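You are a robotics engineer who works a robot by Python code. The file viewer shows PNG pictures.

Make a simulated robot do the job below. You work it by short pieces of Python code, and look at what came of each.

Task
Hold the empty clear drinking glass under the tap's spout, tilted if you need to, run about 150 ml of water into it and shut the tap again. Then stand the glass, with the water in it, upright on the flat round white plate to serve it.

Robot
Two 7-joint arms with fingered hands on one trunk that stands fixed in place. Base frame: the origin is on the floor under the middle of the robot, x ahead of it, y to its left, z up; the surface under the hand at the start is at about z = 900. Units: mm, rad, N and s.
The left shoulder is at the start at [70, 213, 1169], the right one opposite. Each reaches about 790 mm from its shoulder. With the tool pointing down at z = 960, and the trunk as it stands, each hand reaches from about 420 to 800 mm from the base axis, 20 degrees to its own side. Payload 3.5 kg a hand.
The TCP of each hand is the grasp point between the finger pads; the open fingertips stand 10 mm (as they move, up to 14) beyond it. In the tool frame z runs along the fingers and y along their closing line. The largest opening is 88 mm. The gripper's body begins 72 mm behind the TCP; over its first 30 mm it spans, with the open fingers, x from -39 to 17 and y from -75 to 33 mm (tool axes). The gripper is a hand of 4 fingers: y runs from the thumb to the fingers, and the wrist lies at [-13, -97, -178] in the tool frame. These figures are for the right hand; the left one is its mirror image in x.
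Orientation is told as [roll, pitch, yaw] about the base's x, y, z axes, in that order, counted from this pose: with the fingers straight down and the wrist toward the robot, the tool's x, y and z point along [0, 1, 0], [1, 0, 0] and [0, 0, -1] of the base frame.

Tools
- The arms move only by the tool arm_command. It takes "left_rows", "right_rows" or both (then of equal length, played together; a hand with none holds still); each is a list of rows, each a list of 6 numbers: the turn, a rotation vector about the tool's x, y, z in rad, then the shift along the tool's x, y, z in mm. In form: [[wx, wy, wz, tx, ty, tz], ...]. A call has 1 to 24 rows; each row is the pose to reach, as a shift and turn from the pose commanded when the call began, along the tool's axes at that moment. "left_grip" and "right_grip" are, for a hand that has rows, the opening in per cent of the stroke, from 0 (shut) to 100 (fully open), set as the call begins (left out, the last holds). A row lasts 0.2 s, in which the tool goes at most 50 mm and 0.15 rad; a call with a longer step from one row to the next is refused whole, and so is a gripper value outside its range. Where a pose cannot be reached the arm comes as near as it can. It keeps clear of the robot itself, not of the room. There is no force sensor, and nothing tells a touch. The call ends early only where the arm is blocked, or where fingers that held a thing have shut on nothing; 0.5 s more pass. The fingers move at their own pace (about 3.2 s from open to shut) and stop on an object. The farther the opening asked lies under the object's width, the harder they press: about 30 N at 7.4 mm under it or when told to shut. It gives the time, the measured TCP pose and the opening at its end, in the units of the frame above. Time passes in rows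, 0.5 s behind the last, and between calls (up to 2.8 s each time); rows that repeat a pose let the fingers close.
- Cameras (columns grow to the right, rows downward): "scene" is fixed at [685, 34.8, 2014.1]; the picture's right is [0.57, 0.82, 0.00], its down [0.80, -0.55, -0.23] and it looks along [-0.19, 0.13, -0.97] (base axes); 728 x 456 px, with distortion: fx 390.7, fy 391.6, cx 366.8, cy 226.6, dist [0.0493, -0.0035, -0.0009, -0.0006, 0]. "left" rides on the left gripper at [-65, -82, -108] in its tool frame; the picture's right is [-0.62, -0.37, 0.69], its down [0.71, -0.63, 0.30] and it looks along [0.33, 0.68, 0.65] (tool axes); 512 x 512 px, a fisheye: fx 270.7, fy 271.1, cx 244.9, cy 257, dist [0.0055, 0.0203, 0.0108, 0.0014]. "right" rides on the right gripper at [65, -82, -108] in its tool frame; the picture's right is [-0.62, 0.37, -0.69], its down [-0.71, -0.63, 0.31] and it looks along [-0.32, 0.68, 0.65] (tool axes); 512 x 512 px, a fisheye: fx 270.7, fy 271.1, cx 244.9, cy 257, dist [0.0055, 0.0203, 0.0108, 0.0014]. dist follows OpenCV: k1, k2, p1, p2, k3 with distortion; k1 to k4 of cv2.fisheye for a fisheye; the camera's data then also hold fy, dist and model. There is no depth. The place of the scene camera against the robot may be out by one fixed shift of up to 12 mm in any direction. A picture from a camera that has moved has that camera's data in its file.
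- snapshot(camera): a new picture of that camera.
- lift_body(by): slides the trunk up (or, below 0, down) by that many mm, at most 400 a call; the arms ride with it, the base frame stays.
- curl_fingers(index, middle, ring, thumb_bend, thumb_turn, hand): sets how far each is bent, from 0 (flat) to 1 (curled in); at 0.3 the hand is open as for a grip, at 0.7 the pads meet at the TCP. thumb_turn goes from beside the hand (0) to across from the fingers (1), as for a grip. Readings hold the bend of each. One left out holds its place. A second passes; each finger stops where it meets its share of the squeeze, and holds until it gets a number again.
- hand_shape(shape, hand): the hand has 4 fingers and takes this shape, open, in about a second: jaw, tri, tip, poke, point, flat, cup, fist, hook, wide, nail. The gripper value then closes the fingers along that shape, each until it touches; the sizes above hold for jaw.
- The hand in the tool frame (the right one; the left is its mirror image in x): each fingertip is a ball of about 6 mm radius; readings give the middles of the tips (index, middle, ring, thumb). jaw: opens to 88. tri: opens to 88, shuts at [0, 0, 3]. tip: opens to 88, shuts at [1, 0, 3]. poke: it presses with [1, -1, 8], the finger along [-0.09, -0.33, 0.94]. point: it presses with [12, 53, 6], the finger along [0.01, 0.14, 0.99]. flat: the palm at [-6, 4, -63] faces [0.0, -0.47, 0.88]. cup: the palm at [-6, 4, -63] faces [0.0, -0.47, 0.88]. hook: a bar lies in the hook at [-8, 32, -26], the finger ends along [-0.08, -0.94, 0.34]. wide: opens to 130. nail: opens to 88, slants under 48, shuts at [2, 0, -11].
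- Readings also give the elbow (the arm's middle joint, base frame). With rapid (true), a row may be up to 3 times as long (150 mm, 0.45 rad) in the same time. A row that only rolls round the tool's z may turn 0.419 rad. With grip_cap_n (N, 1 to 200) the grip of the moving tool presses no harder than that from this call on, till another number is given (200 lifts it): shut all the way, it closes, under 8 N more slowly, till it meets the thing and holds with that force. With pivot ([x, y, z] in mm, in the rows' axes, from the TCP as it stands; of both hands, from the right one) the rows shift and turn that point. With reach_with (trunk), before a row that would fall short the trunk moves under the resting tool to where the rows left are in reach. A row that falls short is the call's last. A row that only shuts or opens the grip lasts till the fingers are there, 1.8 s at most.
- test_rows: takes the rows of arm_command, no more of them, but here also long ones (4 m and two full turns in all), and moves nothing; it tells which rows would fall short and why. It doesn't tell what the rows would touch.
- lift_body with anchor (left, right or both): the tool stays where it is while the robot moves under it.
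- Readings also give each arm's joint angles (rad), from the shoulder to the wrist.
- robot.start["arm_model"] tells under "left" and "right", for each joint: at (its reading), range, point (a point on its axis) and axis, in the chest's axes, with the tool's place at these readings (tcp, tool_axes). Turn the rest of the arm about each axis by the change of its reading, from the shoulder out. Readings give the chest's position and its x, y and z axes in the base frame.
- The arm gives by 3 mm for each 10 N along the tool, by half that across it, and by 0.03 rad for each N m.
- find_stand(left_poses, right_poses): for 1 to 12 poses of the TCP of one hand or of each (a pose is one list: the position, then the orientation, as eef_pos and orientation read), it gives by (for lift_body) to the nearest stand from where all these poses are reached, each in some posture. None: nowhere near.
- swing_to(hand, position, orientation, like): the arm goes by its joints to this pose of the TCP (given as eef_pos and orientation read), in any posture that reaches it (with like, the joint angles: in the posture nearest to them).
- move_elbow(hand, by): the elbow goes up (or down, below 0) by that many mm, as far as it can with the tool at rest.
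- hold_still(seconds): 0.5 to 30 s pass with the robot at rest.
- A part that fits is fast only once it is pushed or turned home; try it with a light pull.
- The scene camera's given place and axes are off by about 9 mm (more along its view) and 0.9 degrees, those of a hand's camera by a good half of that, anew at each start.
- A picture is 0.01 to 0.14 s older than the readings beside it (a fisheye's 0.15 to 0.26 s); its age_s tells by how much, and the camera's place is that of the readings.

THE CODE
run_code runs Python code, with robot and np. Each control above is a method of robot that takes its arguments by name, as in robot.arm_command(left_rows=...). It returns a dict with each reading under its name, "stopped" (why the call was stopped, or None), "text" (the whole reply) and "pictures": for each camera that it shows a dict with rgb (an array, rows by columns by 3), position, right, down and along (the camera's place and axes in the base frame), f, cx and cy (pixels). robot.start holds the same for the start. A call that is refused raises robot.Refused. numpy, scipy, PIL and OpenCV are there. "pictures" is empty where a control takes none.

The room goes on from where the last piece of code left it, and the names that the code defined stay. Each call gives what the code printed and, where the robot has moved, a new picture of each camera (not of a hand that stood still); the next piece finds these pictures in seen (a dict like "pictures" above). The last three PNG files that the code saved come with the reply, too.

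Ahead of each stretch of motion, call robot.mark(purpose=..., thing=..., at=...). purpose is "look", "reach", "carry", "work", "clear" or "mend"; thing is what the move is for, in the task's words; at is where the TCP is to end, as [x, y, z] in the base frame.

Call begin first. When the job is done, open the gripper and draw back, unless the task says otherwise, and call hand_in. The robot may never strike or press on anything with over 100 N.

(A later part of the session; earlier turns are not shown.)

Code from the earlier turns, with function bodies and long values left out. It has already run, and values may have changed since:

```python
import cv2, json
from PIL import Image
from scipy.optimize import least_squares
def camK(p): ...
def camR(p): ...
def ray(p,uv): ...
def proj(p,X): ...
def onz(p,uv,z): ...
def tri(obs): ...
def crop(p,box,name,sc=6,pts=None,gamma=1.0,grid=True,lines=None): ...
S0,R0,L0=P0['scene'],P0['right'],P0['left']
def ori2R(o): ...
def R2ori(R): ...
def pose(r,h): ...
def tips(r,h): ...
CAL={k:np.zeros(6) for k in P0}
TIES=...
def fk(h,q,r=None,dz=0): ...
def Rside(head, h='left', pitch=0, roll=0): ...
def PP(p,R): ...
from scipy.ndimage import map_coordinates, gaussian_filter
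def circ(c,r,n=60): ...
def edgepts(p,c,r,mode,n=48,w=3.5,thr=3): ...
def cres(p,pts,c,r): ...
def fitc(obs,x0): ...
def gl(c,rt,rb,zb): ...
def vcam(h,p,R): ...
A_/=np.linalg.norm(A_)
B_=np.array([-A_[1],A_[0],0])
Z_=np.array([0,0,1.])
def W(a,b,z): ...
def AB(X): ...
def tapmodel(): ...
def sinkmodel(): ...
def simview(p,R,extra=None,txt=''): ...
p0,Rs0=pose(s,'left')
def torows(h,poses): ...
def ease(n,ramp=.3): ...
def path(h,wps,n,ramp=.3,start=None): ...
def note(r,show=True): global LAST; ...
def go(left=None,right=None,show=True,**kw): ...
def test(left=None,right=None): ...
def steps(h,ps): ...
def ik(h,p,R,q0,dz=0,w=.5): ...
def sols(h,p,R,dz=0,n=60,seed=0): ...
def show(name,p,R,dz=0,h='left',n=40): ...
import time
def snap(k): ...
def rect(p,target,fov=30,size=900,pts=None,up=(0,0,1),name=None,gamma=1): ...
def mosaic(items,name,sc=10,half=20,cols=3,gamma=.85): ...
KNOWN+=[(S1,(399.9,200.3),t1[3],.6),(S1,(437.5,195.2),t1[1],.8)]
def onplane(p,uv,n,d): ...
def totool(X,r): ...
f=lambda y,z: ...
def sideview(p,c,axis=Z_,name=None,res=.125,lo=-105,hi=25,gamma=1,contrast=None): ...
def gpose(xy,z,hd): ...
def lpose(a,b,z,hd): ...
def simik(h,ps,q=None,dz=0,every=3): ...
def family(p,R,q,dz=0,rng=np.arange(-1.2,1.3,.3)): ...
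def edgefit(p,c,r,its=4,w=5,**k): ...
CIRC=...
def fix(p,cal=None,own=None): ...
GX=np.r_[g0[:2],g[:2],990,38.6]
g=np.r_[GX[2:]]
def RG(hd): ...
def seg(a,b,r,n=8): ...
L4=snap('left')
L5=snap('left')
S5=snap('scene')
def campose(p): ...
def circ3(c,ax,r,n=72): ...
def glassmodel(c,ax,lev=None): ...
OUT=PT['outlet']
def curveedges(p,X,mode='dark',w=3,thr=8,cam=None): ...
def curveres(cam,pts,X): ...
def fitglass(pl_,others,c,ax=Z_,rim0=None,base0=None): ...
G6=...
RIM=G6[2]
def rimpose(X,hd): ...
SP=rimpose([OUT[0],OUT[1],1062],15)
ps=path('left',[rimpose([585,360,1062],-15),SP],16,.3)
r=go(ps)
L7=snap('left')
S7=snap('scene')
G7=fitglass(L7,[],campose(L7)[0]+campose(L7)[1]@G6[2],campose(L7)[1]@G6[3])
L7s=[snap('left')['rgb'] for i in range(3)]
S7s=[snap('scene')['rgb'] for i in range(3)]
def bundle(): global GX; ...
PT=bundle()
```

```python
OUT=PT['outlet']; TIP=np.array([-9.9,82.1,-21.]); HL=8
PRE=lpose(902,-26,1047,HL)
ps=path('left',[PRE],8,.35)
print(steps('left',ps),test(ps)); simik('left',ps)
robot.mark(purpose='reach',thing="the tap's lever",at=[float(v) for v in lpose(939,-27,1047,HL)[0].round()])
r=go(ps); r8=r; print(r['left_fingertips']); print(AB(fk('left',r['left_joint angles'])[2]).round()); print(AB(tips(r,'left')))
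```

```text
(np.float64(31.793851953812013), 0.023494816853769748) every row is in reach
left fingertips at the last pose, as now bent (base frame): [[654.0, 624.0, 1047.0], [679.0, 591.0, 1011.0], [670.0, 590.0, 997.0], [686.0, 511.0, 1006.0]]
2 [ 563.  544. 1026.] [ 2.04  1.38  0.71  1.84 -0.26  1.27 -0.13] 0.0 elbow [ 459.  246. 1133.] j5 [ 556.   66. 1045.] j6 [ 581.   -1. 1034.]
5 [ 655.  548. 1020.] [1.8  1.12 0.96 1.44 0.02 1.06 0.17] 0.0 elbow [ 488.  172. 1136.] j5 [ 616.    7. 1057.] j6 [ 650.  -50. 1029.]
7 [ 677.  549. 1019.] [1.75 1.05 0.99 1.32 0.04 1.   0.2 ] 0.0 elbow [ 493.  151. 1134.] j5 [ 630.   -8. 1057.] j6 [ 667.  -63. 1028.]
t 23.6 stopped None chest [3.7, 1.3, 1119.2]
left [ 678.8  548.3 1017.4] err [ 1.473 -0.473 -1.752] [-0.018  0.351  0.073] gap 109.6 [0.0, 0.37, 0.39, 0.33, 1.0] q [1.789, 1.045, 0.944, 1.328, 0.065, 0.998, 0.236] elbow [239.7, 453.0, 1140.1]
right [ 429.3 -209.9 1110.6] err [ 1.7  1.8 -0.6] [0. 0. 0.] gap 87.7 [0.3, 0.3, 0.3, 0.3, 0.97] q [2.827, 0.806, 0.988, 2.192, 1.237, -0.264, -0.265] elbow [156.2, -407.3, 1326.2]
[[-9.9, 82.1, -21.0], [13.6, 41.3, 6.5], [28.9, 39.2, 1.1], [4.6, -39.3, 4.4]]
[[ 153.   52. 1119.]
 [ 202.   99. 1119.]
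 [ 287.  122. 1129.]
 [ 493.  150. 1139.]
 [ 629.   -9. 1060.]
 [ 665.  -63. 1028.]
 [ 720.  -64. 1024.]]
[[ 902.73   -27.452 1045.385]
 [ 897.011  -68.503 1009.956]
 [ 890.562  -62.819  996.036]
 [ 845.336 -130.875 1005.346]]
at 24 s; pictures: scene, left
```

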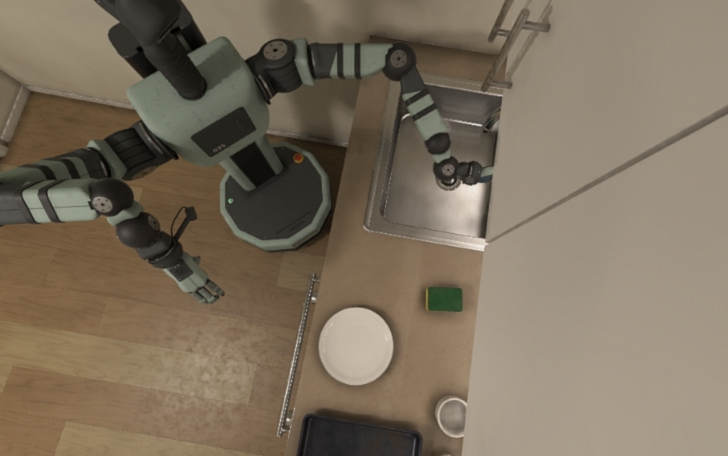

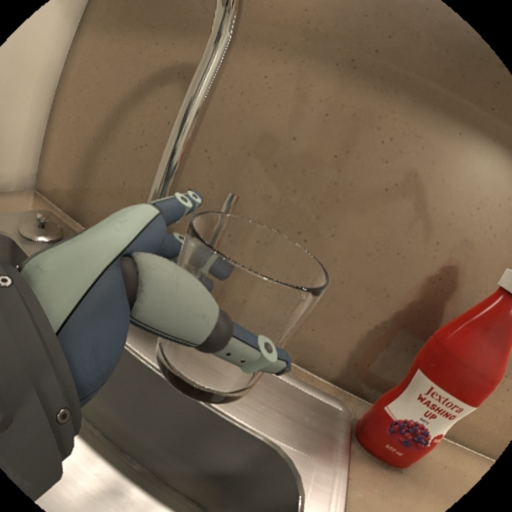

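```python
L8=snap('left'); S8=snap('scene')
print(proj(fix(L8),PT['levtip']), AB(campose(L8)[0]+campose(L8)[1]@TIP))
crop(L8,(150,165,270,275),'a.png',9,pts=proj(fix(L8),[PT['levtip']]))
crop(S8,(420,100,520,200),'b.png',9,gamma=.8,pts=proj(fix(S8),[OUT-Z_*d for d in range(0,381,20)]))
rect(L8,W(930,-35,1030),40,900,name='c.png');
```

```text
[236.892 195.247] [ 904.195  -26.486 1045.944]
at 24 s; pictures: a.png, b.png, c.png
```

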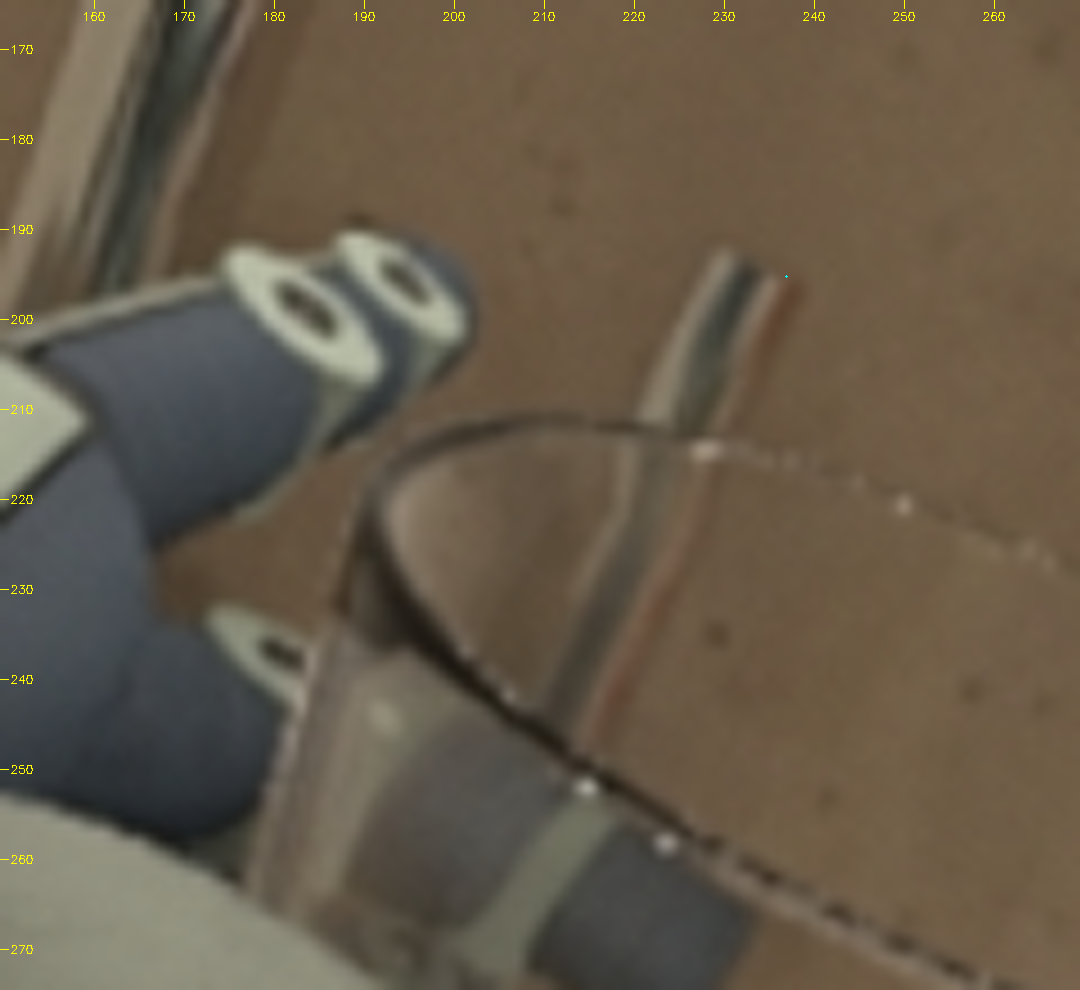

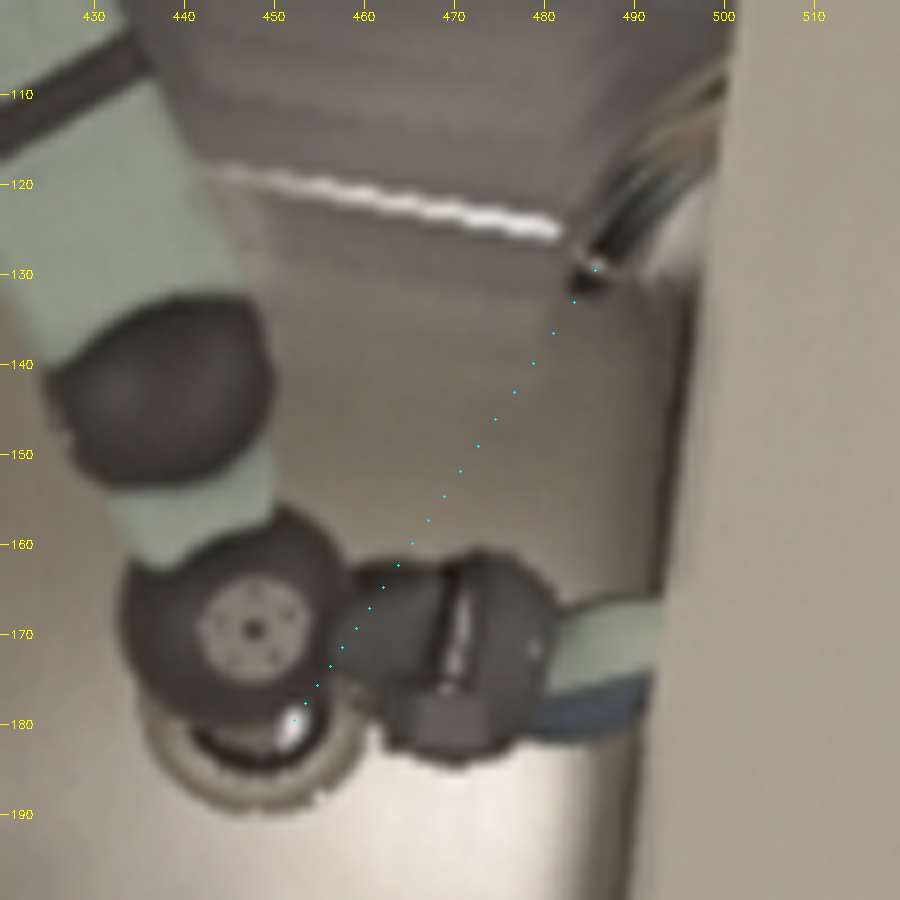

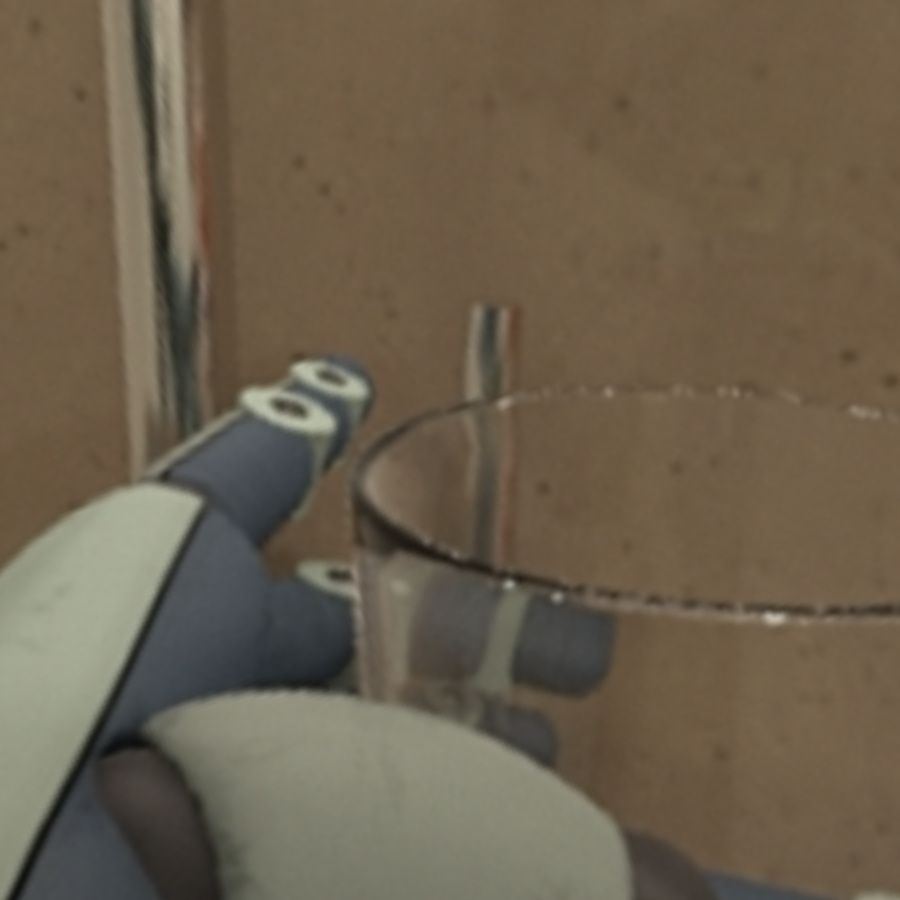

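```python
IN=lpose(938,-26,1047,HL)
r=go(path('left',[IN],4,.4)); r9=r; print(r['left_fingertips'],AB(tips(r,'left'))[0])
```

```text
t 24.7 stopped None chest [4.0, 1.3, 1119.2]
left [ 704.8  572.9 1017.2] err [ 2.234 -1.543 -1.952] [ 0.096  0.363 -0.041] gap 109.2 [0.0, 0.37, 0.39, 0.33, 1.0] q [1.728, 0.958, 0.969, 1.098, 0.075, 0.857, 0.272] elbow [258.6, 442.3, 1129.2]
right [ 429.5 -209.8 1110.5] err [ 1.9  1.9 -0.7] [-0.    -0.     0.115] gap 87.7 [0.3, 0.3, 0.3, 0.3, 0.97] q [2.827, 0.806, 0.988, 2.192, 1.237, -0.264, -0.264] elbow [156.2, -407.3, 1326.2]
[[-9.9, 82.1, -21.0], [13.6, 41.3, 6.5], [28.9, 39.2, 1.1], [4.6, -39.3, 4.4]] [ 938.608  -28.861 1045.342]
at 25 s; pictures: scene, left
```

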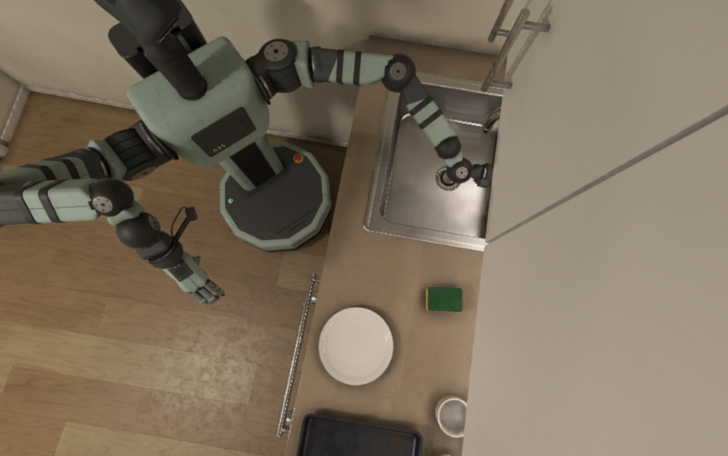

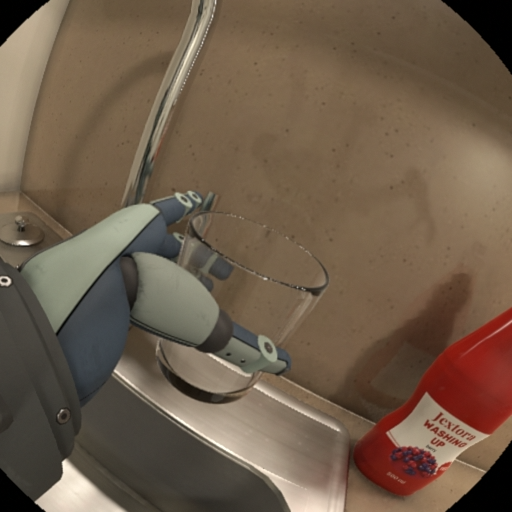

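```python
L9=snap('left'); S9=snap('scene')
def levview(p,res=.25,name=None,lab=True):
    bb,zz=np.meshgrid(np.arange(50,-90,-res),np.arange(1120,1020,-res))
    X=933*A_+bb[...,None]*B_+zz[...,None]*Z_
    uv=proj(fix(p),X.reshape(-1,3)).reshape(*bb.shape,2).astype(np.float32)
    im=cv2.remap(p['rgb'],uv[...,0],uv[...,1],cv2.INTER_CUBIC)
    if lab:
        for b in range(-80,50,10): x=int((50-b)/res); cv2.line(im,(x,0),(x,8),(255,255,0)); cv2.putText(im,str(b),(x-10,20),0,.35,(255,255,0))
        for z in range(1030,1120,10): y=int((1120-z)/res); cv2.line(im,(0,y),(8,y),(255,255,0)); cv2.putText(im,str(z),(10,y+4),0,.35,(255,255,0))
    if name: Image.fromarray(im).save(name)
    return im
Image.fromarray(np.vstack([levview(L8,.15),levview(L9,.15)])).save('a.png')
zs=np.arange(1075,925,-5.)
suv=proj(fix(S9),[[OUT[0],OUT[1],z] for z in zs]); sd=suv[-1]-suv[0]; sn=np.array([sd[1],-sd[0]])/np.linalg.norm(sd); so=np.arange(-7,7.1,.5)
def sprof(p):
    gi=p['rgb'].astype(float).mean(2); Pq=suv[:,None]+so[None,:,None]*sn
    return map_coordinates(gi,Pq[...,::-1].transpose(2,0,1),order=1)
def sscore(p,ref):
    d=sprof(p)-ref; out=np.abs(so)>=4.5
    d=d-d[:,out].mean(1)[:,None]
    return np.sqrt((d**2).mean(0))[np.abs(so)<=3.5].max(),np.sqrt((d**2).mean(0))[out].mean()
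SREF=np.mean([sprof(snap('scene')) for i in range(4)],0)
print([np.round(sscore(p,SREF),2) for p in (S9,S8,snap('scene'),snap('scene'))])
print(AB(campose(L9)[0]+campose(L9)[1]@TIP))
crop(L9,(150,165,270,275),'b.png',9);
```

```text
[array([0.75, 0.41]), array([2.49, 2.38]), array([0.75, 0.47]), array([0.69, 0.45])]
[ 939.552  -27.088 1045.839]
at 25 s; pictures: a.png, b.png
```

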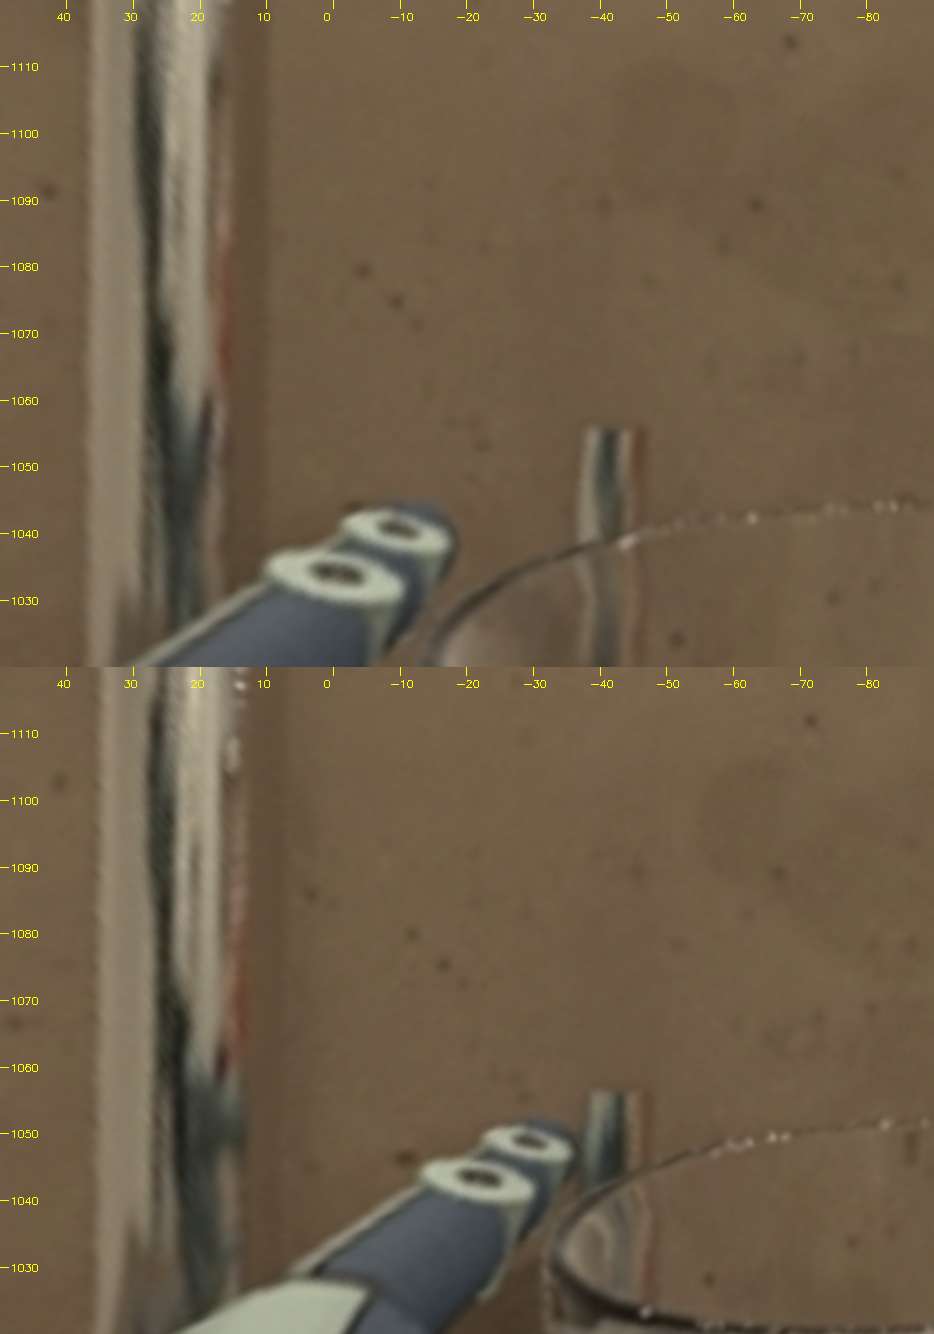

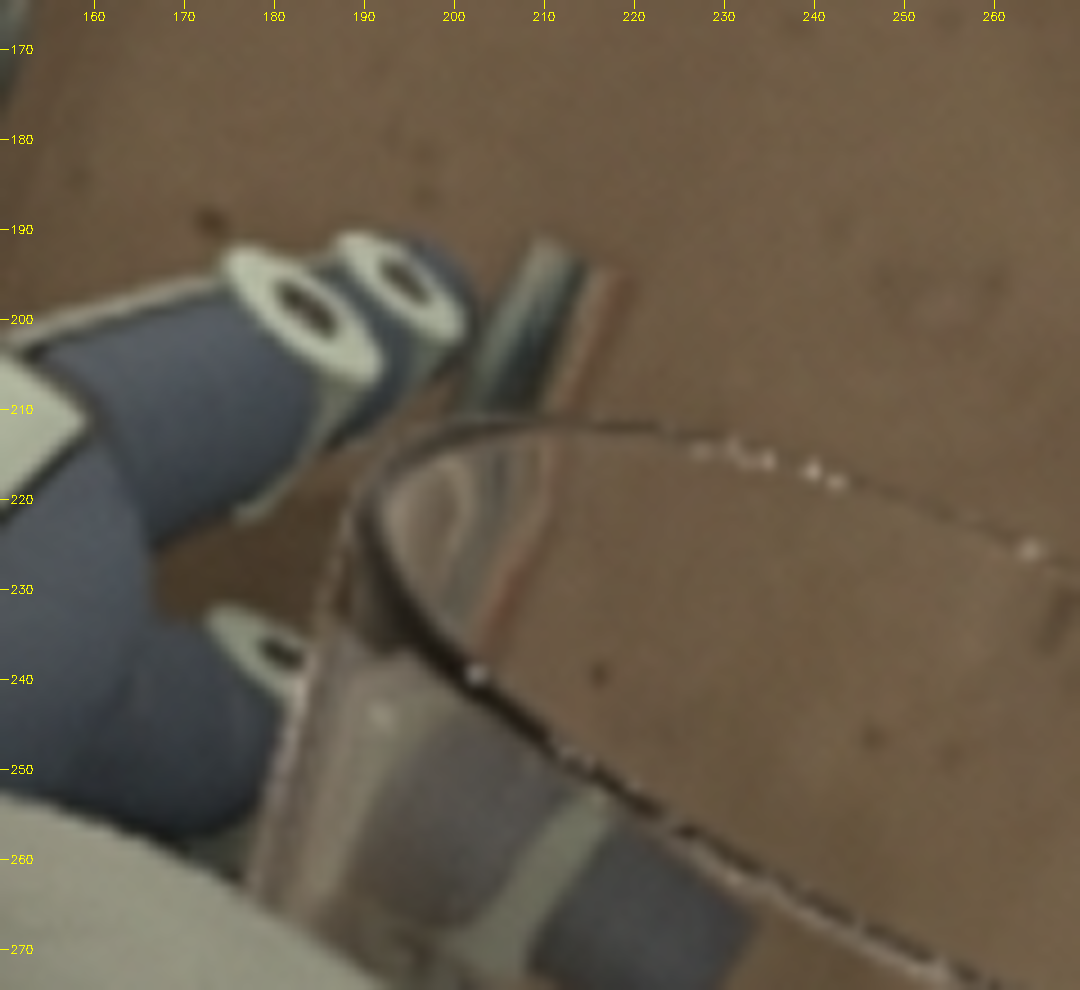

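```python
def _ix(b,z,res=.25): return int((50-b)/res),int((1120-z)/res)
def _patch(im,b0,b1,z0,z1): (x0,y0),(x1,y1)=_ix(b0,z1),_ix(b1,z0); return im[y0:y1,x0:x1],(x0,y0)
LREF=levview(L9,lab=False).astype(np.float32)
def levpos(p):
    im=levview(p,lab=False).astype(np.float32); o=[]
    for box,sbox in (((-37.5,-52,1051,1062),(-30,-85,1046,1066)),((42,22,1078,1112),(49,14,1075,1115))):
        T,t0=_patch(LREF,*box); I,i0=_patch(im,*sbox)
        _,mx,_,loc=cv2.minMaxLoc(cv2.matchTemplate(I,T,cv2.TM_CCOEFF_NORMED)); o.append(((i0[0]+loc[0]-t0[0])*.25,mx))
    return o[0][0]-o[1][0],round(o[0][1],2),o[0][0],o[1][0]
t=time.time(); print(levpos(snap('left')),levpos(L8),time.time()-t)
RIM=np.array([-29.,8.5,-12.5])
def rimof(ps): return ps[0]+ps[1]@RIM
FILL=rimpose([OUT[0],OUT[1],1062],15)
def wayback(start,n=10):
    a,b,z=AB(rimof(start))
    return path('left',[rimpose(W(a-28,b+2,z),HL),rimpose(W(740,-92,1056),HL),rimpose(W(686,-45,1060),11),rimpose(W(700,6,1062),14),FILL],n,.22,start=start)
st=lpose(942,-38,1047,HL); ps=wayback(st)
print(max(np.linalg.norm(a[0]-b[0]) for a,b in zip([st]+ps,ps)))
hand=np.r_[seg(TIP,[-6,22,-62],7),seg([13.6,41.3,6.5],[12,48,-25],7),seg([0,22,-62],[13,-45,-115],25),seg([13,-45,-115],[13,-97,-178],35),seg([4.6,-39.3,4.4],[0,-35,-45],7)]
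for p,R in wayback(st,30)[::2]:
    X=p+hand[:,:3]@R.T; print(AB(rimof((p,R))).round(),'hand to stream',(np.linalg.norm(X[:,:2]-OUT[:2],axis=1)-hand[:,3]).min().round())
print(test([st]+ps)); simik('left',ps,every=2);
```

```text
(0.0, 0.99, 0.0, 0.0) (0.5, 0.91, -1.25, -1.75) 0.9883639812469482
46.245306640545394
[ 902. -104. 1051.] hand to stream 60.0
[ 894. -103. 1051.] hand to stream 59.0
[ 876. -102. 1051.] hand to stream 58.0
[ 849. -102. 1051.] hand to stream 57.0
[ 818. -104. 1052.] hand to stream 60.0
[ 787. -105. 1053.] hand to stream 55.0
[ 760. -101. 1055.] hand to stream 52.0
[ 737.  -90. 1056.] hand to stream 46.0
[ 714.  -70. 1058.] hand to stream 20.0
[ 692.  -51. 1059.] hand to stream 8.0
[ 683.  -31. 1061.] hand to stream 23.0
[ 695.   -0. 1062.] hand to stream 11.0
[ 713.   15. 1062.] hand to stream 15.0
[ 731.   20. 1062.] hand to stream 26.0
[ 741.   21. 1062.] hand to stream 33.0
every row is in reach
left fingertips at the last pose, as now bent (base frame): [[479.0, 615.0, 1058.0], [509.0, 585.0, 1022.0], [500.0, 583.0, 1008.0], [525.0, 506.0, 1017.0]]
1 [ 685.  543. 1019.] [1.77 1.01 0.96 1.3  0.08 1.   0.26] 0.0 elbow [ 495.  140. 1138.] j5 [ 631.  -19. 1060.] j6 [ 667.  -72. 1028.]
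3 [ 622.  476. 1022.] [1.87 1.15 0.93 1.75 0.09 1.31 0.21] 0.0 elbow [ 485.  182. 1144.] j5 [ 561.  -12. 1064.] j6 [ 576.  -75. 1031.]
5 [ 542.  456. 1027.] [2.17 1.3  0.66 2.1  0.22 1.52 0.31] 0.0 elbow [ 466.  230. 1154.] j5 [ 503.   24. 1075.] j6 [ 505.  -36. 1035.]
7 [ 493.  507. 1030.] [2.53 1.43 0.43 2.15 0.82 1.5  0.77] 0.0 elbow [ 445.  266. 1147.] j5 [ 501.   54. 1100.] j6 [ 505.   17. 1038.]
9 [ 512.  543. 1030.] [2.64 1.18 0.13 2.01 0.74 1.35 0.98] 0.0 elbow [ 452.  231. 1207.] j5 [ 529.   48. 1106.] j6 [ 543.   26. 1038.]
at 25 s; pictures: scene
```

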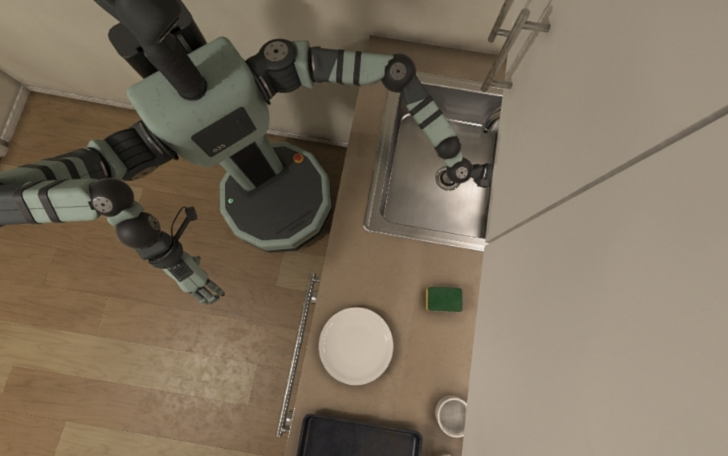

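```python
def mk(h2,h3,h4,hf):
    global FILL,wayback
    FILL=rimpose([OUT[0],OUT[1],1062],hf)
    def wayback(start,n=10):
        a,b,z=AB(rimof(start))
        return path('left',[rimpose(W(a-28,b+2,z),HL),rimpose(W(735,-92,1056),h2),rimpose(W(680,-45,1060),h3),rimpose(W(694,10,1062),h4),FILL],n,.22,start=start)
for hs in((0,2,5,10),(3,5,8,12)):
    mk(*hs); ps=wayback(st); print(hs,max(np.linalg.norm(a[0]-b[0]) for a,b in zip([st]+ps,ps)))
    print([int((np.linalg.norm((p+hand[:,:3]@R.T)[:,:2]-OUT[:2],axis=1)-hand[:,3]).min()) for p,R in wayback(st,30)])
    print(test([st]+ps)[:60]); simik('left',wayback(st,30),every=4)
```

```text
(0, 2, 5, 10) 48.93726349481026
[60, 59, 59, 58, 57, 56, 56, 58, 57, 54, 52, 49, 47, 46, 44, 36, 23, 11, 8, 13, 19, 17, 11, 12, 15, 20, 26, 30, 32, 31]
every row is in reach
left fingertips at the last pose, as n
3 [ 700.  557. 1019.] [1.74 0.96 0.98 1.16 0.09 0.92 0.27] 0.0 elbow [ 497.  125. 1134.] j5 [ 647.  -23. 1060.] j6 [ 688.  -73. 1028.]
7 [ 662.  517. 1020.] [1.84 1.09 0.91 1.49 0.04 1.09 0.21] 0.0 elbow [ 490.  163. 1143.] j5 [ 605.   -9. 1059.] j6 [ 634.  -68. 1028.]
11 [ 619.  472. 1022.] [ 2.    1.2   0.72  1.79 -0.16  1.19  0.04] 0.0 elbow [ 479.  198. 1151.] j5 [ 559.   14. 1052.] j6 [ 576.  -53. 1031.]
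15 [ 566.  454. 1025.] [ 2.24  1.27  0.37  2.02 -0.57  1.26 -0.27] 0.0 elbow [ 466.  227. 1158.] j5 [ 516.   48. 1035.] j6 [ 528.  -24. 1033.]
19 [ 509.  452. 1028.] [ 2.48  0.89 -0.31  2.21 -1.14  1.42 -0.25] 0.0 elbow [ 462.  169. 1243.] j5 [ 482.   82. 1038.] j6 [ 484.   10. 1037.]
23 [ 487.  509. 1030.] [ 2.82  1.13 -0.5   2.18 -0.9   1.27 -0.26] 0.0 elbow [ 438.  247. 1219.] j5 [ 488.  123. 1040.] j6 [ 506.   52. 1038.]
27 [ 507.  538. 1030.] [ 2.95  1.25 -0.4   2.06 -0.42  1.25 -0.02] 0.0 elbow [ 434.  268. 1194.] j5 [ 517.  113. 1057.] j6 [ 539.   46. 1038.]
29 [ 511.  542. 1030.] [ 2.94  1.28 -0.36  2.04 -0.39  1.25 -0.03] 0.0 elbow [ 435.  270. 1186.] j5 [ 521.  110. 1056.] j6 [ 544.   44. 1038.]
(3, 5, 8, 12) 48.552470043841325
[60, 59, 59, 58, 57, 56, 56, 59, 58, 55, 53, 50, 49, 48, 46, 34, 20, 9, 10, 16, 23, 18, 13, 13, 17, 21, 26, 30, 32, 31]
every row is in reach
left fingertips at the last pose, as n
3 [ 700.  557. 1019.] [1.74 0.96 0.98 1.16 0.09 0.92 0.27] 0.0 elbow [ 497.  124. 1134.] j5 [ 647.  -23. 1060.] j6 [ 688.  -73. 1028.]
7 [ 662.  517. 1020.] [1.83 1.08 0.92 1.49 0.05 1.1  0.22] 0.0 elbow [ 491.  161. 1143.] j5 [ 605.  -12. 1060.] j6 [ 634.  -70. 1028.]
11 [ 619.  472. 1022.] [ 1.97  1.18  0.77  1.79 -0.07  1.24  0.11] 0.0 elbow [ 481.  192. 1151.] j5 [ 558.    5. 1057.] j6 [ 574.  -61. 1031.]
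15 [ 566.  454. 1025.] [ 2.3   1.21  0.34  2.03 -0.33  1.35 -0.02] 0.0 elbow [ 468.  217. 1174.] j5 [ 517.   36. 1051.] j6 [ 525.  -33. 1033.]
19 [ 509.  453. 1028.] [ 2.63  1.03 -0.18  2.23 -0.47  1.47  0.13] 0.0 elbow [ 452.  209. 1234.] j5 [ 481.   66. 1065.] j6 [ 482.   -1. 1037.]
23 [ 487.  508. 1030.] [ 2.84  1.04 -0.45  2.2  -0.48  1.36  0.16] 0.0 elbow [ 434.  235. 1243.] j5 [ 491.  107. 1069.] j6 [ 504.   42. 1038.]
27 [ 507.  538. 1030.] [ 2.92  1.26 -0.33  2.06 -0.31  1.31  0.05] 0.0 elbow [ 436.  266. 1192.] j5 [ 518.  104. 1061.] j6 [ 538.   39. 1038.]
29 [ 512.  542. 1030.] [ 2.9   1.29 -0.29  2.04 -0.29  1.3   0.04] 0.0 elbow [ 437.  267. 1185.] j5 [ 522.  102. 1060.] j6 [ 544.   37. 1038.]
at 25 s; pictures: scene
```

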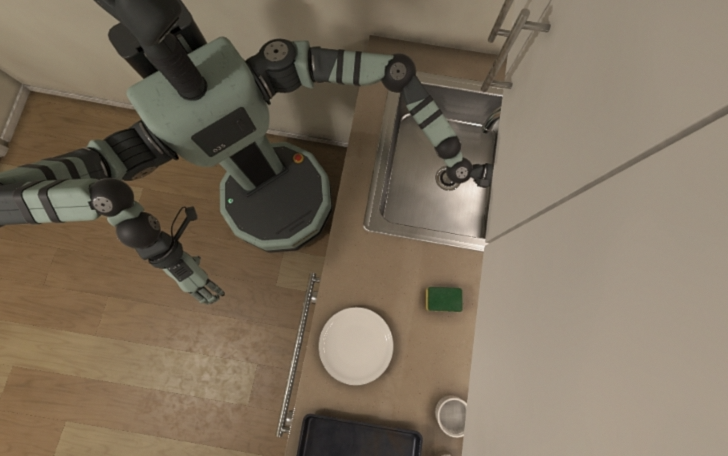

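```python
robot.mark(purpose='work',thing="the tap's lever, to open the tap a little",at=[float(v) for v in lpose(942,-37,1047,HL)[0].round()])
OPEN=[]; bcmd=-30.; flowing=False; FILLP=[]
def tospout():
    global T_IN
    robot.mark(purpose='work',thing="the drinking glass, held under the spout to run 150 ml into it",at=[float(v) for v in FILL[0].round()])
    st=lpose(942,bcmd-1,1047,HL)
    r=go([st,st]+wayback(st,11)); T_IN=r['clock']
    FILLP.append((r['clock'],snap('left')))
for k in range(9):
    r=go(path('left',[lpose(942,bcmd,1047,HL)],2 if k==0 else 1),show=False)
    Sx=snap('scene'); sc=sscore(Sx,SREF)
    if sc[0]>2.0 and sc[0]>2.2*sc[1]:
        flowing=True; OPEN.append((r,Sx,None)); print(k,r['clock'],bcmd,'stream',sc,r['left_fingertips'][0]); break
    Lx=snap('left'); lp=levpos(Lx); df=np.linalg.norm(np.array(r['left_fingertips'][0])-TIP); OPEN.append((r,Sx,Lx))
    print(k,r['clock'],bcmd,np.round(sc,2),'lever',lp,'finger gives',round(df,1),r['left_fingertips'][0])
    if r['stopped'] or lp[0]>8.5 or (lp[0]<1 and (df>7 or bcmd<-38)): break
    bcmd-=1.5 if lp[0]>1 else 2.5
if flowing: tospout()
ims=[levview(o[2]) for o in OPEN if o[2] is not None][-4:]
while len(ims)<4: ims.insert(0,levview(L9))
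Image.fromarray(np.vstack([np.hstack(ims[:2]),np.hstack(ims[2:])])).save('a.png')
Image.fromarray(np.hstack([crop(S9,(440,115,505,185),None,9),crop(OPEN[-1][1],(440,115,505,185),None,9)])).save('b.png')
if FILLP: crop(FILLP[0][1],(140,130,350,420),'c.png',4)
```

```text
0 25.6 -30.0 [0.89 0.55] lever (1.25, 0.91, 1.0, -0.25) finger gives 5.7 [-9.8, 84.8, -26.0]
1 26.3 -31.5 [0.85 0.63] lever (2.25, 0.59, -1.0, -3.25) finger gives 4.8 [-9.7, 84.5, -25.1]
2 27.0 -33.0 [0.82 0.83] lever (-1.25, 0.55, -6.5, -5.25) finger gives 4.2 [-9.9, 84.1, -24.7]
3 27.7 -35.5 [0.76 0.67] lever (3.0, 0.7, -2.0, -5.0) finger gives 5.4 [-9.1, 77.9, -17.7]
4 28.4 -37.0 [0.9 0.8] lever (2.0, 0.7, 2.75, 0.75) finger gives 9.2 [-9.1, 86.5, -29.0]
5 28.8 -38.5 [1.14 0.89] lever (2.25, 0.64, 0.75, -1.5) finger gives 12.1 [-10.8, 88.2, -31.4]
6 29.3 -40.0 [0.96 0.94] lever (-1.0, 0.63, -2.75, -1.75) finger gives 12.8 [-10.6, 88.7, -32.0]
at 29 s; pictures: scene, left, a.png, b.png
```

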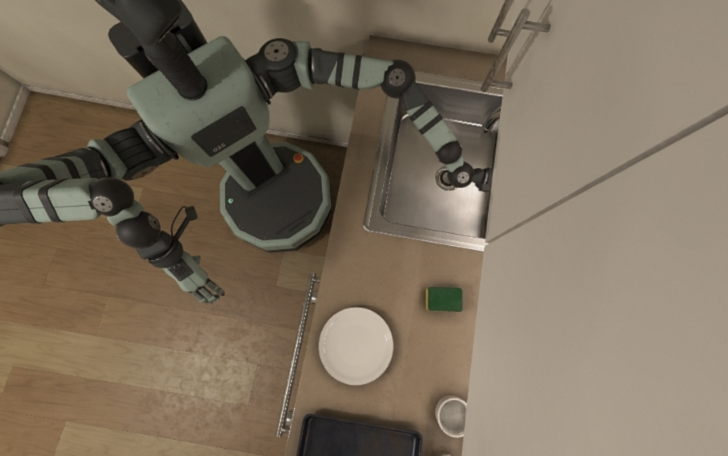

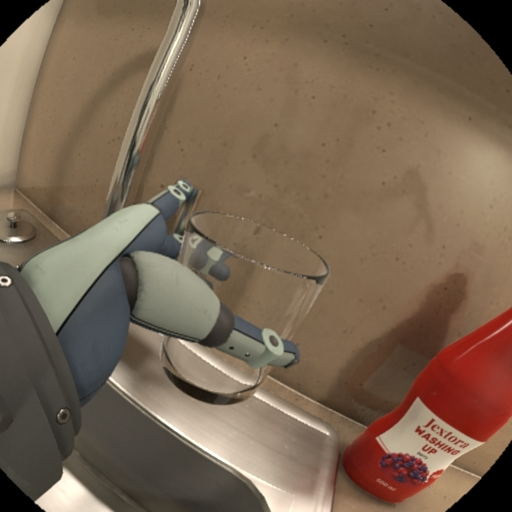

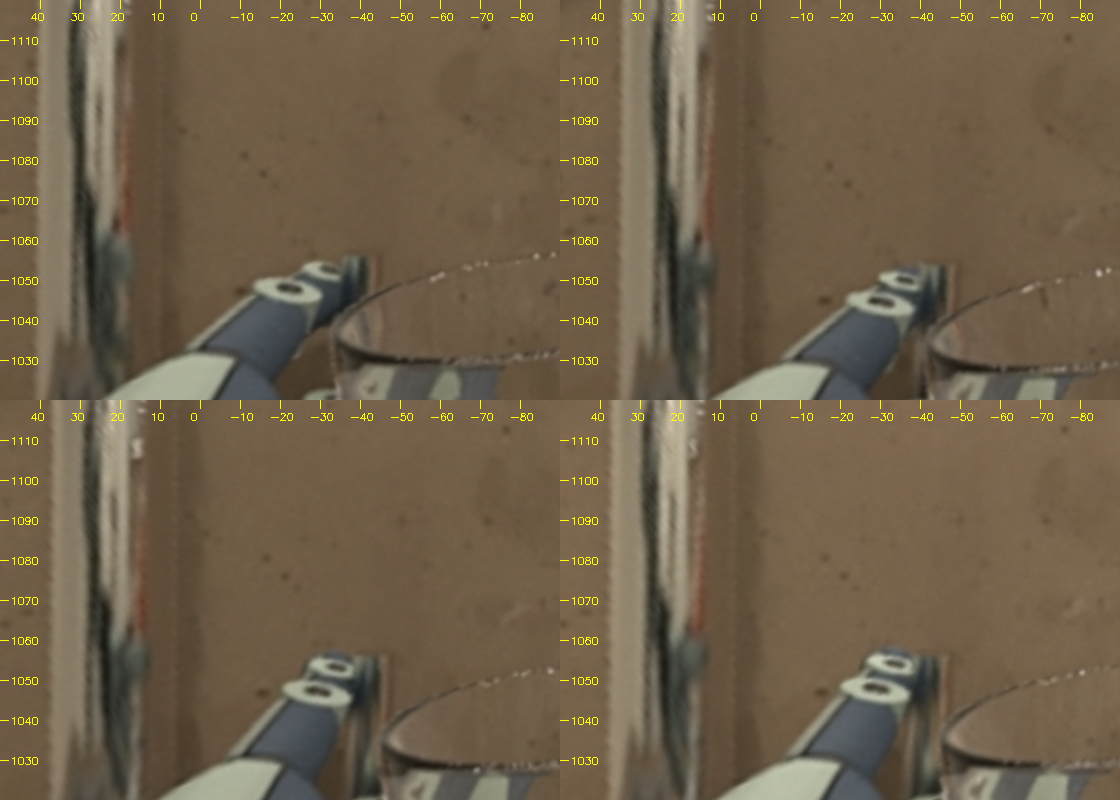

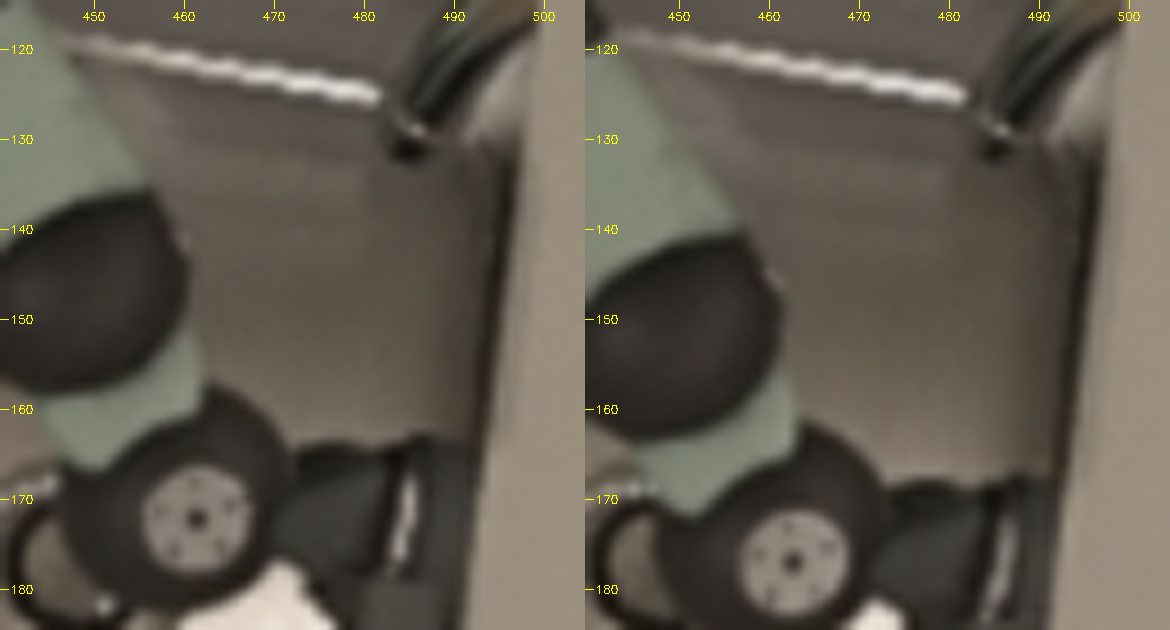

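```python
for r,_,_ in OPEN: print(r['clock'],AB(r['left_eef_pos']).round(1),r['left_orientation'],r['left_bend'],r['left_fingertips'],AB(tips(r,'left'))[0].round(1),r['left_shape'])
print(OPEN[-1][0]['text'])
L10=snap('left'); S10=snap('scene'); print(levpos(L10),sscore(S10,SREF))
Image.fromarray(np.vstack([levview(L9,.15),levview(L10,.15)])).save('a.png')
Image.fromarray(np.hstack([crop(L9,(140,165,340,410),None,4),crop(L10,(140,165,340,410),None,4)])).save('b.png')
ims=[crop(o[2],(140,165,340,410),None,2,grid=False) for o in OPEN]+[crop(L10,(140,165,340,410),None,2,grid=False)]
Image.fromarray(np.vstack([np.hstack(ims[:4]),np.hstack(ims[4:])])).save('c.png')
```

```text
25.6 [ 907.6 -104.2 1017.6] [-1.356, -0.172, 1.674] [0.0, 0.37, 0.39, 0.33, 1.0] [[-9.8, 84.8, -26.0], [13.6, 41.3, 6.5], [28.9, 39.2, 1.1], [4.3, -39.1, 3.5]] [ 941.2  -26.9 1047. ] fingers
26.3 [ 907.7 -104.4 1019. ] [-1.356, -0.173, 1.676] [0.0, 0.36, 0.39, 0.06, 1.0] [[-9.7, 84.5, -25.1], [13.6, 41.3, 6.5], [28.7, 40.2, 1.9], [6.1, -40.4, 3.0]] [ 941.6  -27.8 1048.2] fingers
27.0 [ 907.8 -107.1 1019. ] [-1.354, -0.171, 1.668] [0.0, 0.35, 0.37, 0.02, 1.0] [[-9.9, 84.1, -24.7], [14.1, 43.0, 6.9], [27.5, 42.0, 1.5], [12.1, -40.7, 1.7]] [ 942.4  -31.4 1048.1] fingers
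27.7 [ 908.2 -101.1 1019.8] [-1.36, -0.17, 1.684] [0.03, 0.36, 0.4, 0.33, 0.97] [[-9.1, 77.9, -17.7], [14.1, 41.4, 7.0], [30.1, 37.8, 2.1], [-0.9, -38.0, 3.8]] [ 943.2  -33.4 1045.4] fingers
28.4 [ 909.4 -107.9 1018.8] [-1.358, -0.168, 1.677] [0.0, 0.36, 0.4, 0.33, 0.97] [[-9.1, 86.5, -29.0], [14.1, 41.4, 7.0], [30.1, 37.8, 2.1], [-0.9, -38.0, 3.8]] [ 941.5  -27.2 1048.1] fingers
28.8 [ 908.2 -110.7 1018.7] [-1.358, -0.166, 1.675] [0.0, 0.37, 0.4, 0.33, 0.98] [[-10.8, 88.2, -31.4], [14.3, 39.9, 7.5], [30.3, 37.4, 1.0], [-0.7, -38.6, 3.3]] [ 939.8  -27.7 1050.2] fingers
29.3 [ 908.8 -110.7 1018.7] [-1.358, -0.165, 1.676] [0.0, 0.37, 0.4, 0.09, 0.98] [[-10.6, 88.7, -32.0], [14.3, 39.9, 7.5], [30.3, 37.4, 1.0], [-1.0, -37.8, 3.2]] [ 940.2  -26.9 1050.2] fingers
clock: 29.3
left_eef_pos: [716.1, 570.4, 1018.7]
left_orientation: [-1.358, -0.165, 1.676]
left_finger_gap: 117.6
left_shape: fingers
left_bend: [0.0, 0.37, 0.4, 0.09, 0.98]
left_fingertips: [[-10.6, 88.7, -32.0], [14.3, 39.9, 7.5], [30.3, 37.4, 1.0], [-1.0, -37.8, 3.2]]
left_joint angles: [1.702, 0.906, 0.993, 1.026, 0.099, 0.84, 0.297]
left_elbow: [271.6, 432.3, 1129.1]
right_eef_pos: [427.8, -210.0, 1112.4]
right_orientation: [-0.003, 0.001, 0.002]
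right_finger_gap: 87.7
right_shape: jaw
right_bend: [0.3, 0.3, 0.3, 0.3, 0.97]
right_fingertips: [[4.6, 48.8, 2.1], [-9.1, 50.1, 2.8], [-22.5, 50.0, 0.1], [0.1, -50.3, 0.8]]
right_joint angles: [2.827, 0.808, 0.986, 2.194, 1.236, -0.262, -0.265]
right_elbow: [152.2, -411.3, 1325.3]
left joints allow a turn about the tool's z of: [1.396, -1.222]
trunk travel left (down, up): [-683.0, 157.0]
chest position: [2.1, 1.9, 1119.4]
chest axes: [[1.0, 0.0002, -0.0026], [-0.0002, 1.0, -0.002], [0.0026, 0.002, 1.0]]
(-1.0, 0.63, -2.75, -1.75) (np.float64(0.9998881230697327), np.float64(0.932722832179333))
at 29 s; pictures: a.png, b.png, c.png
```

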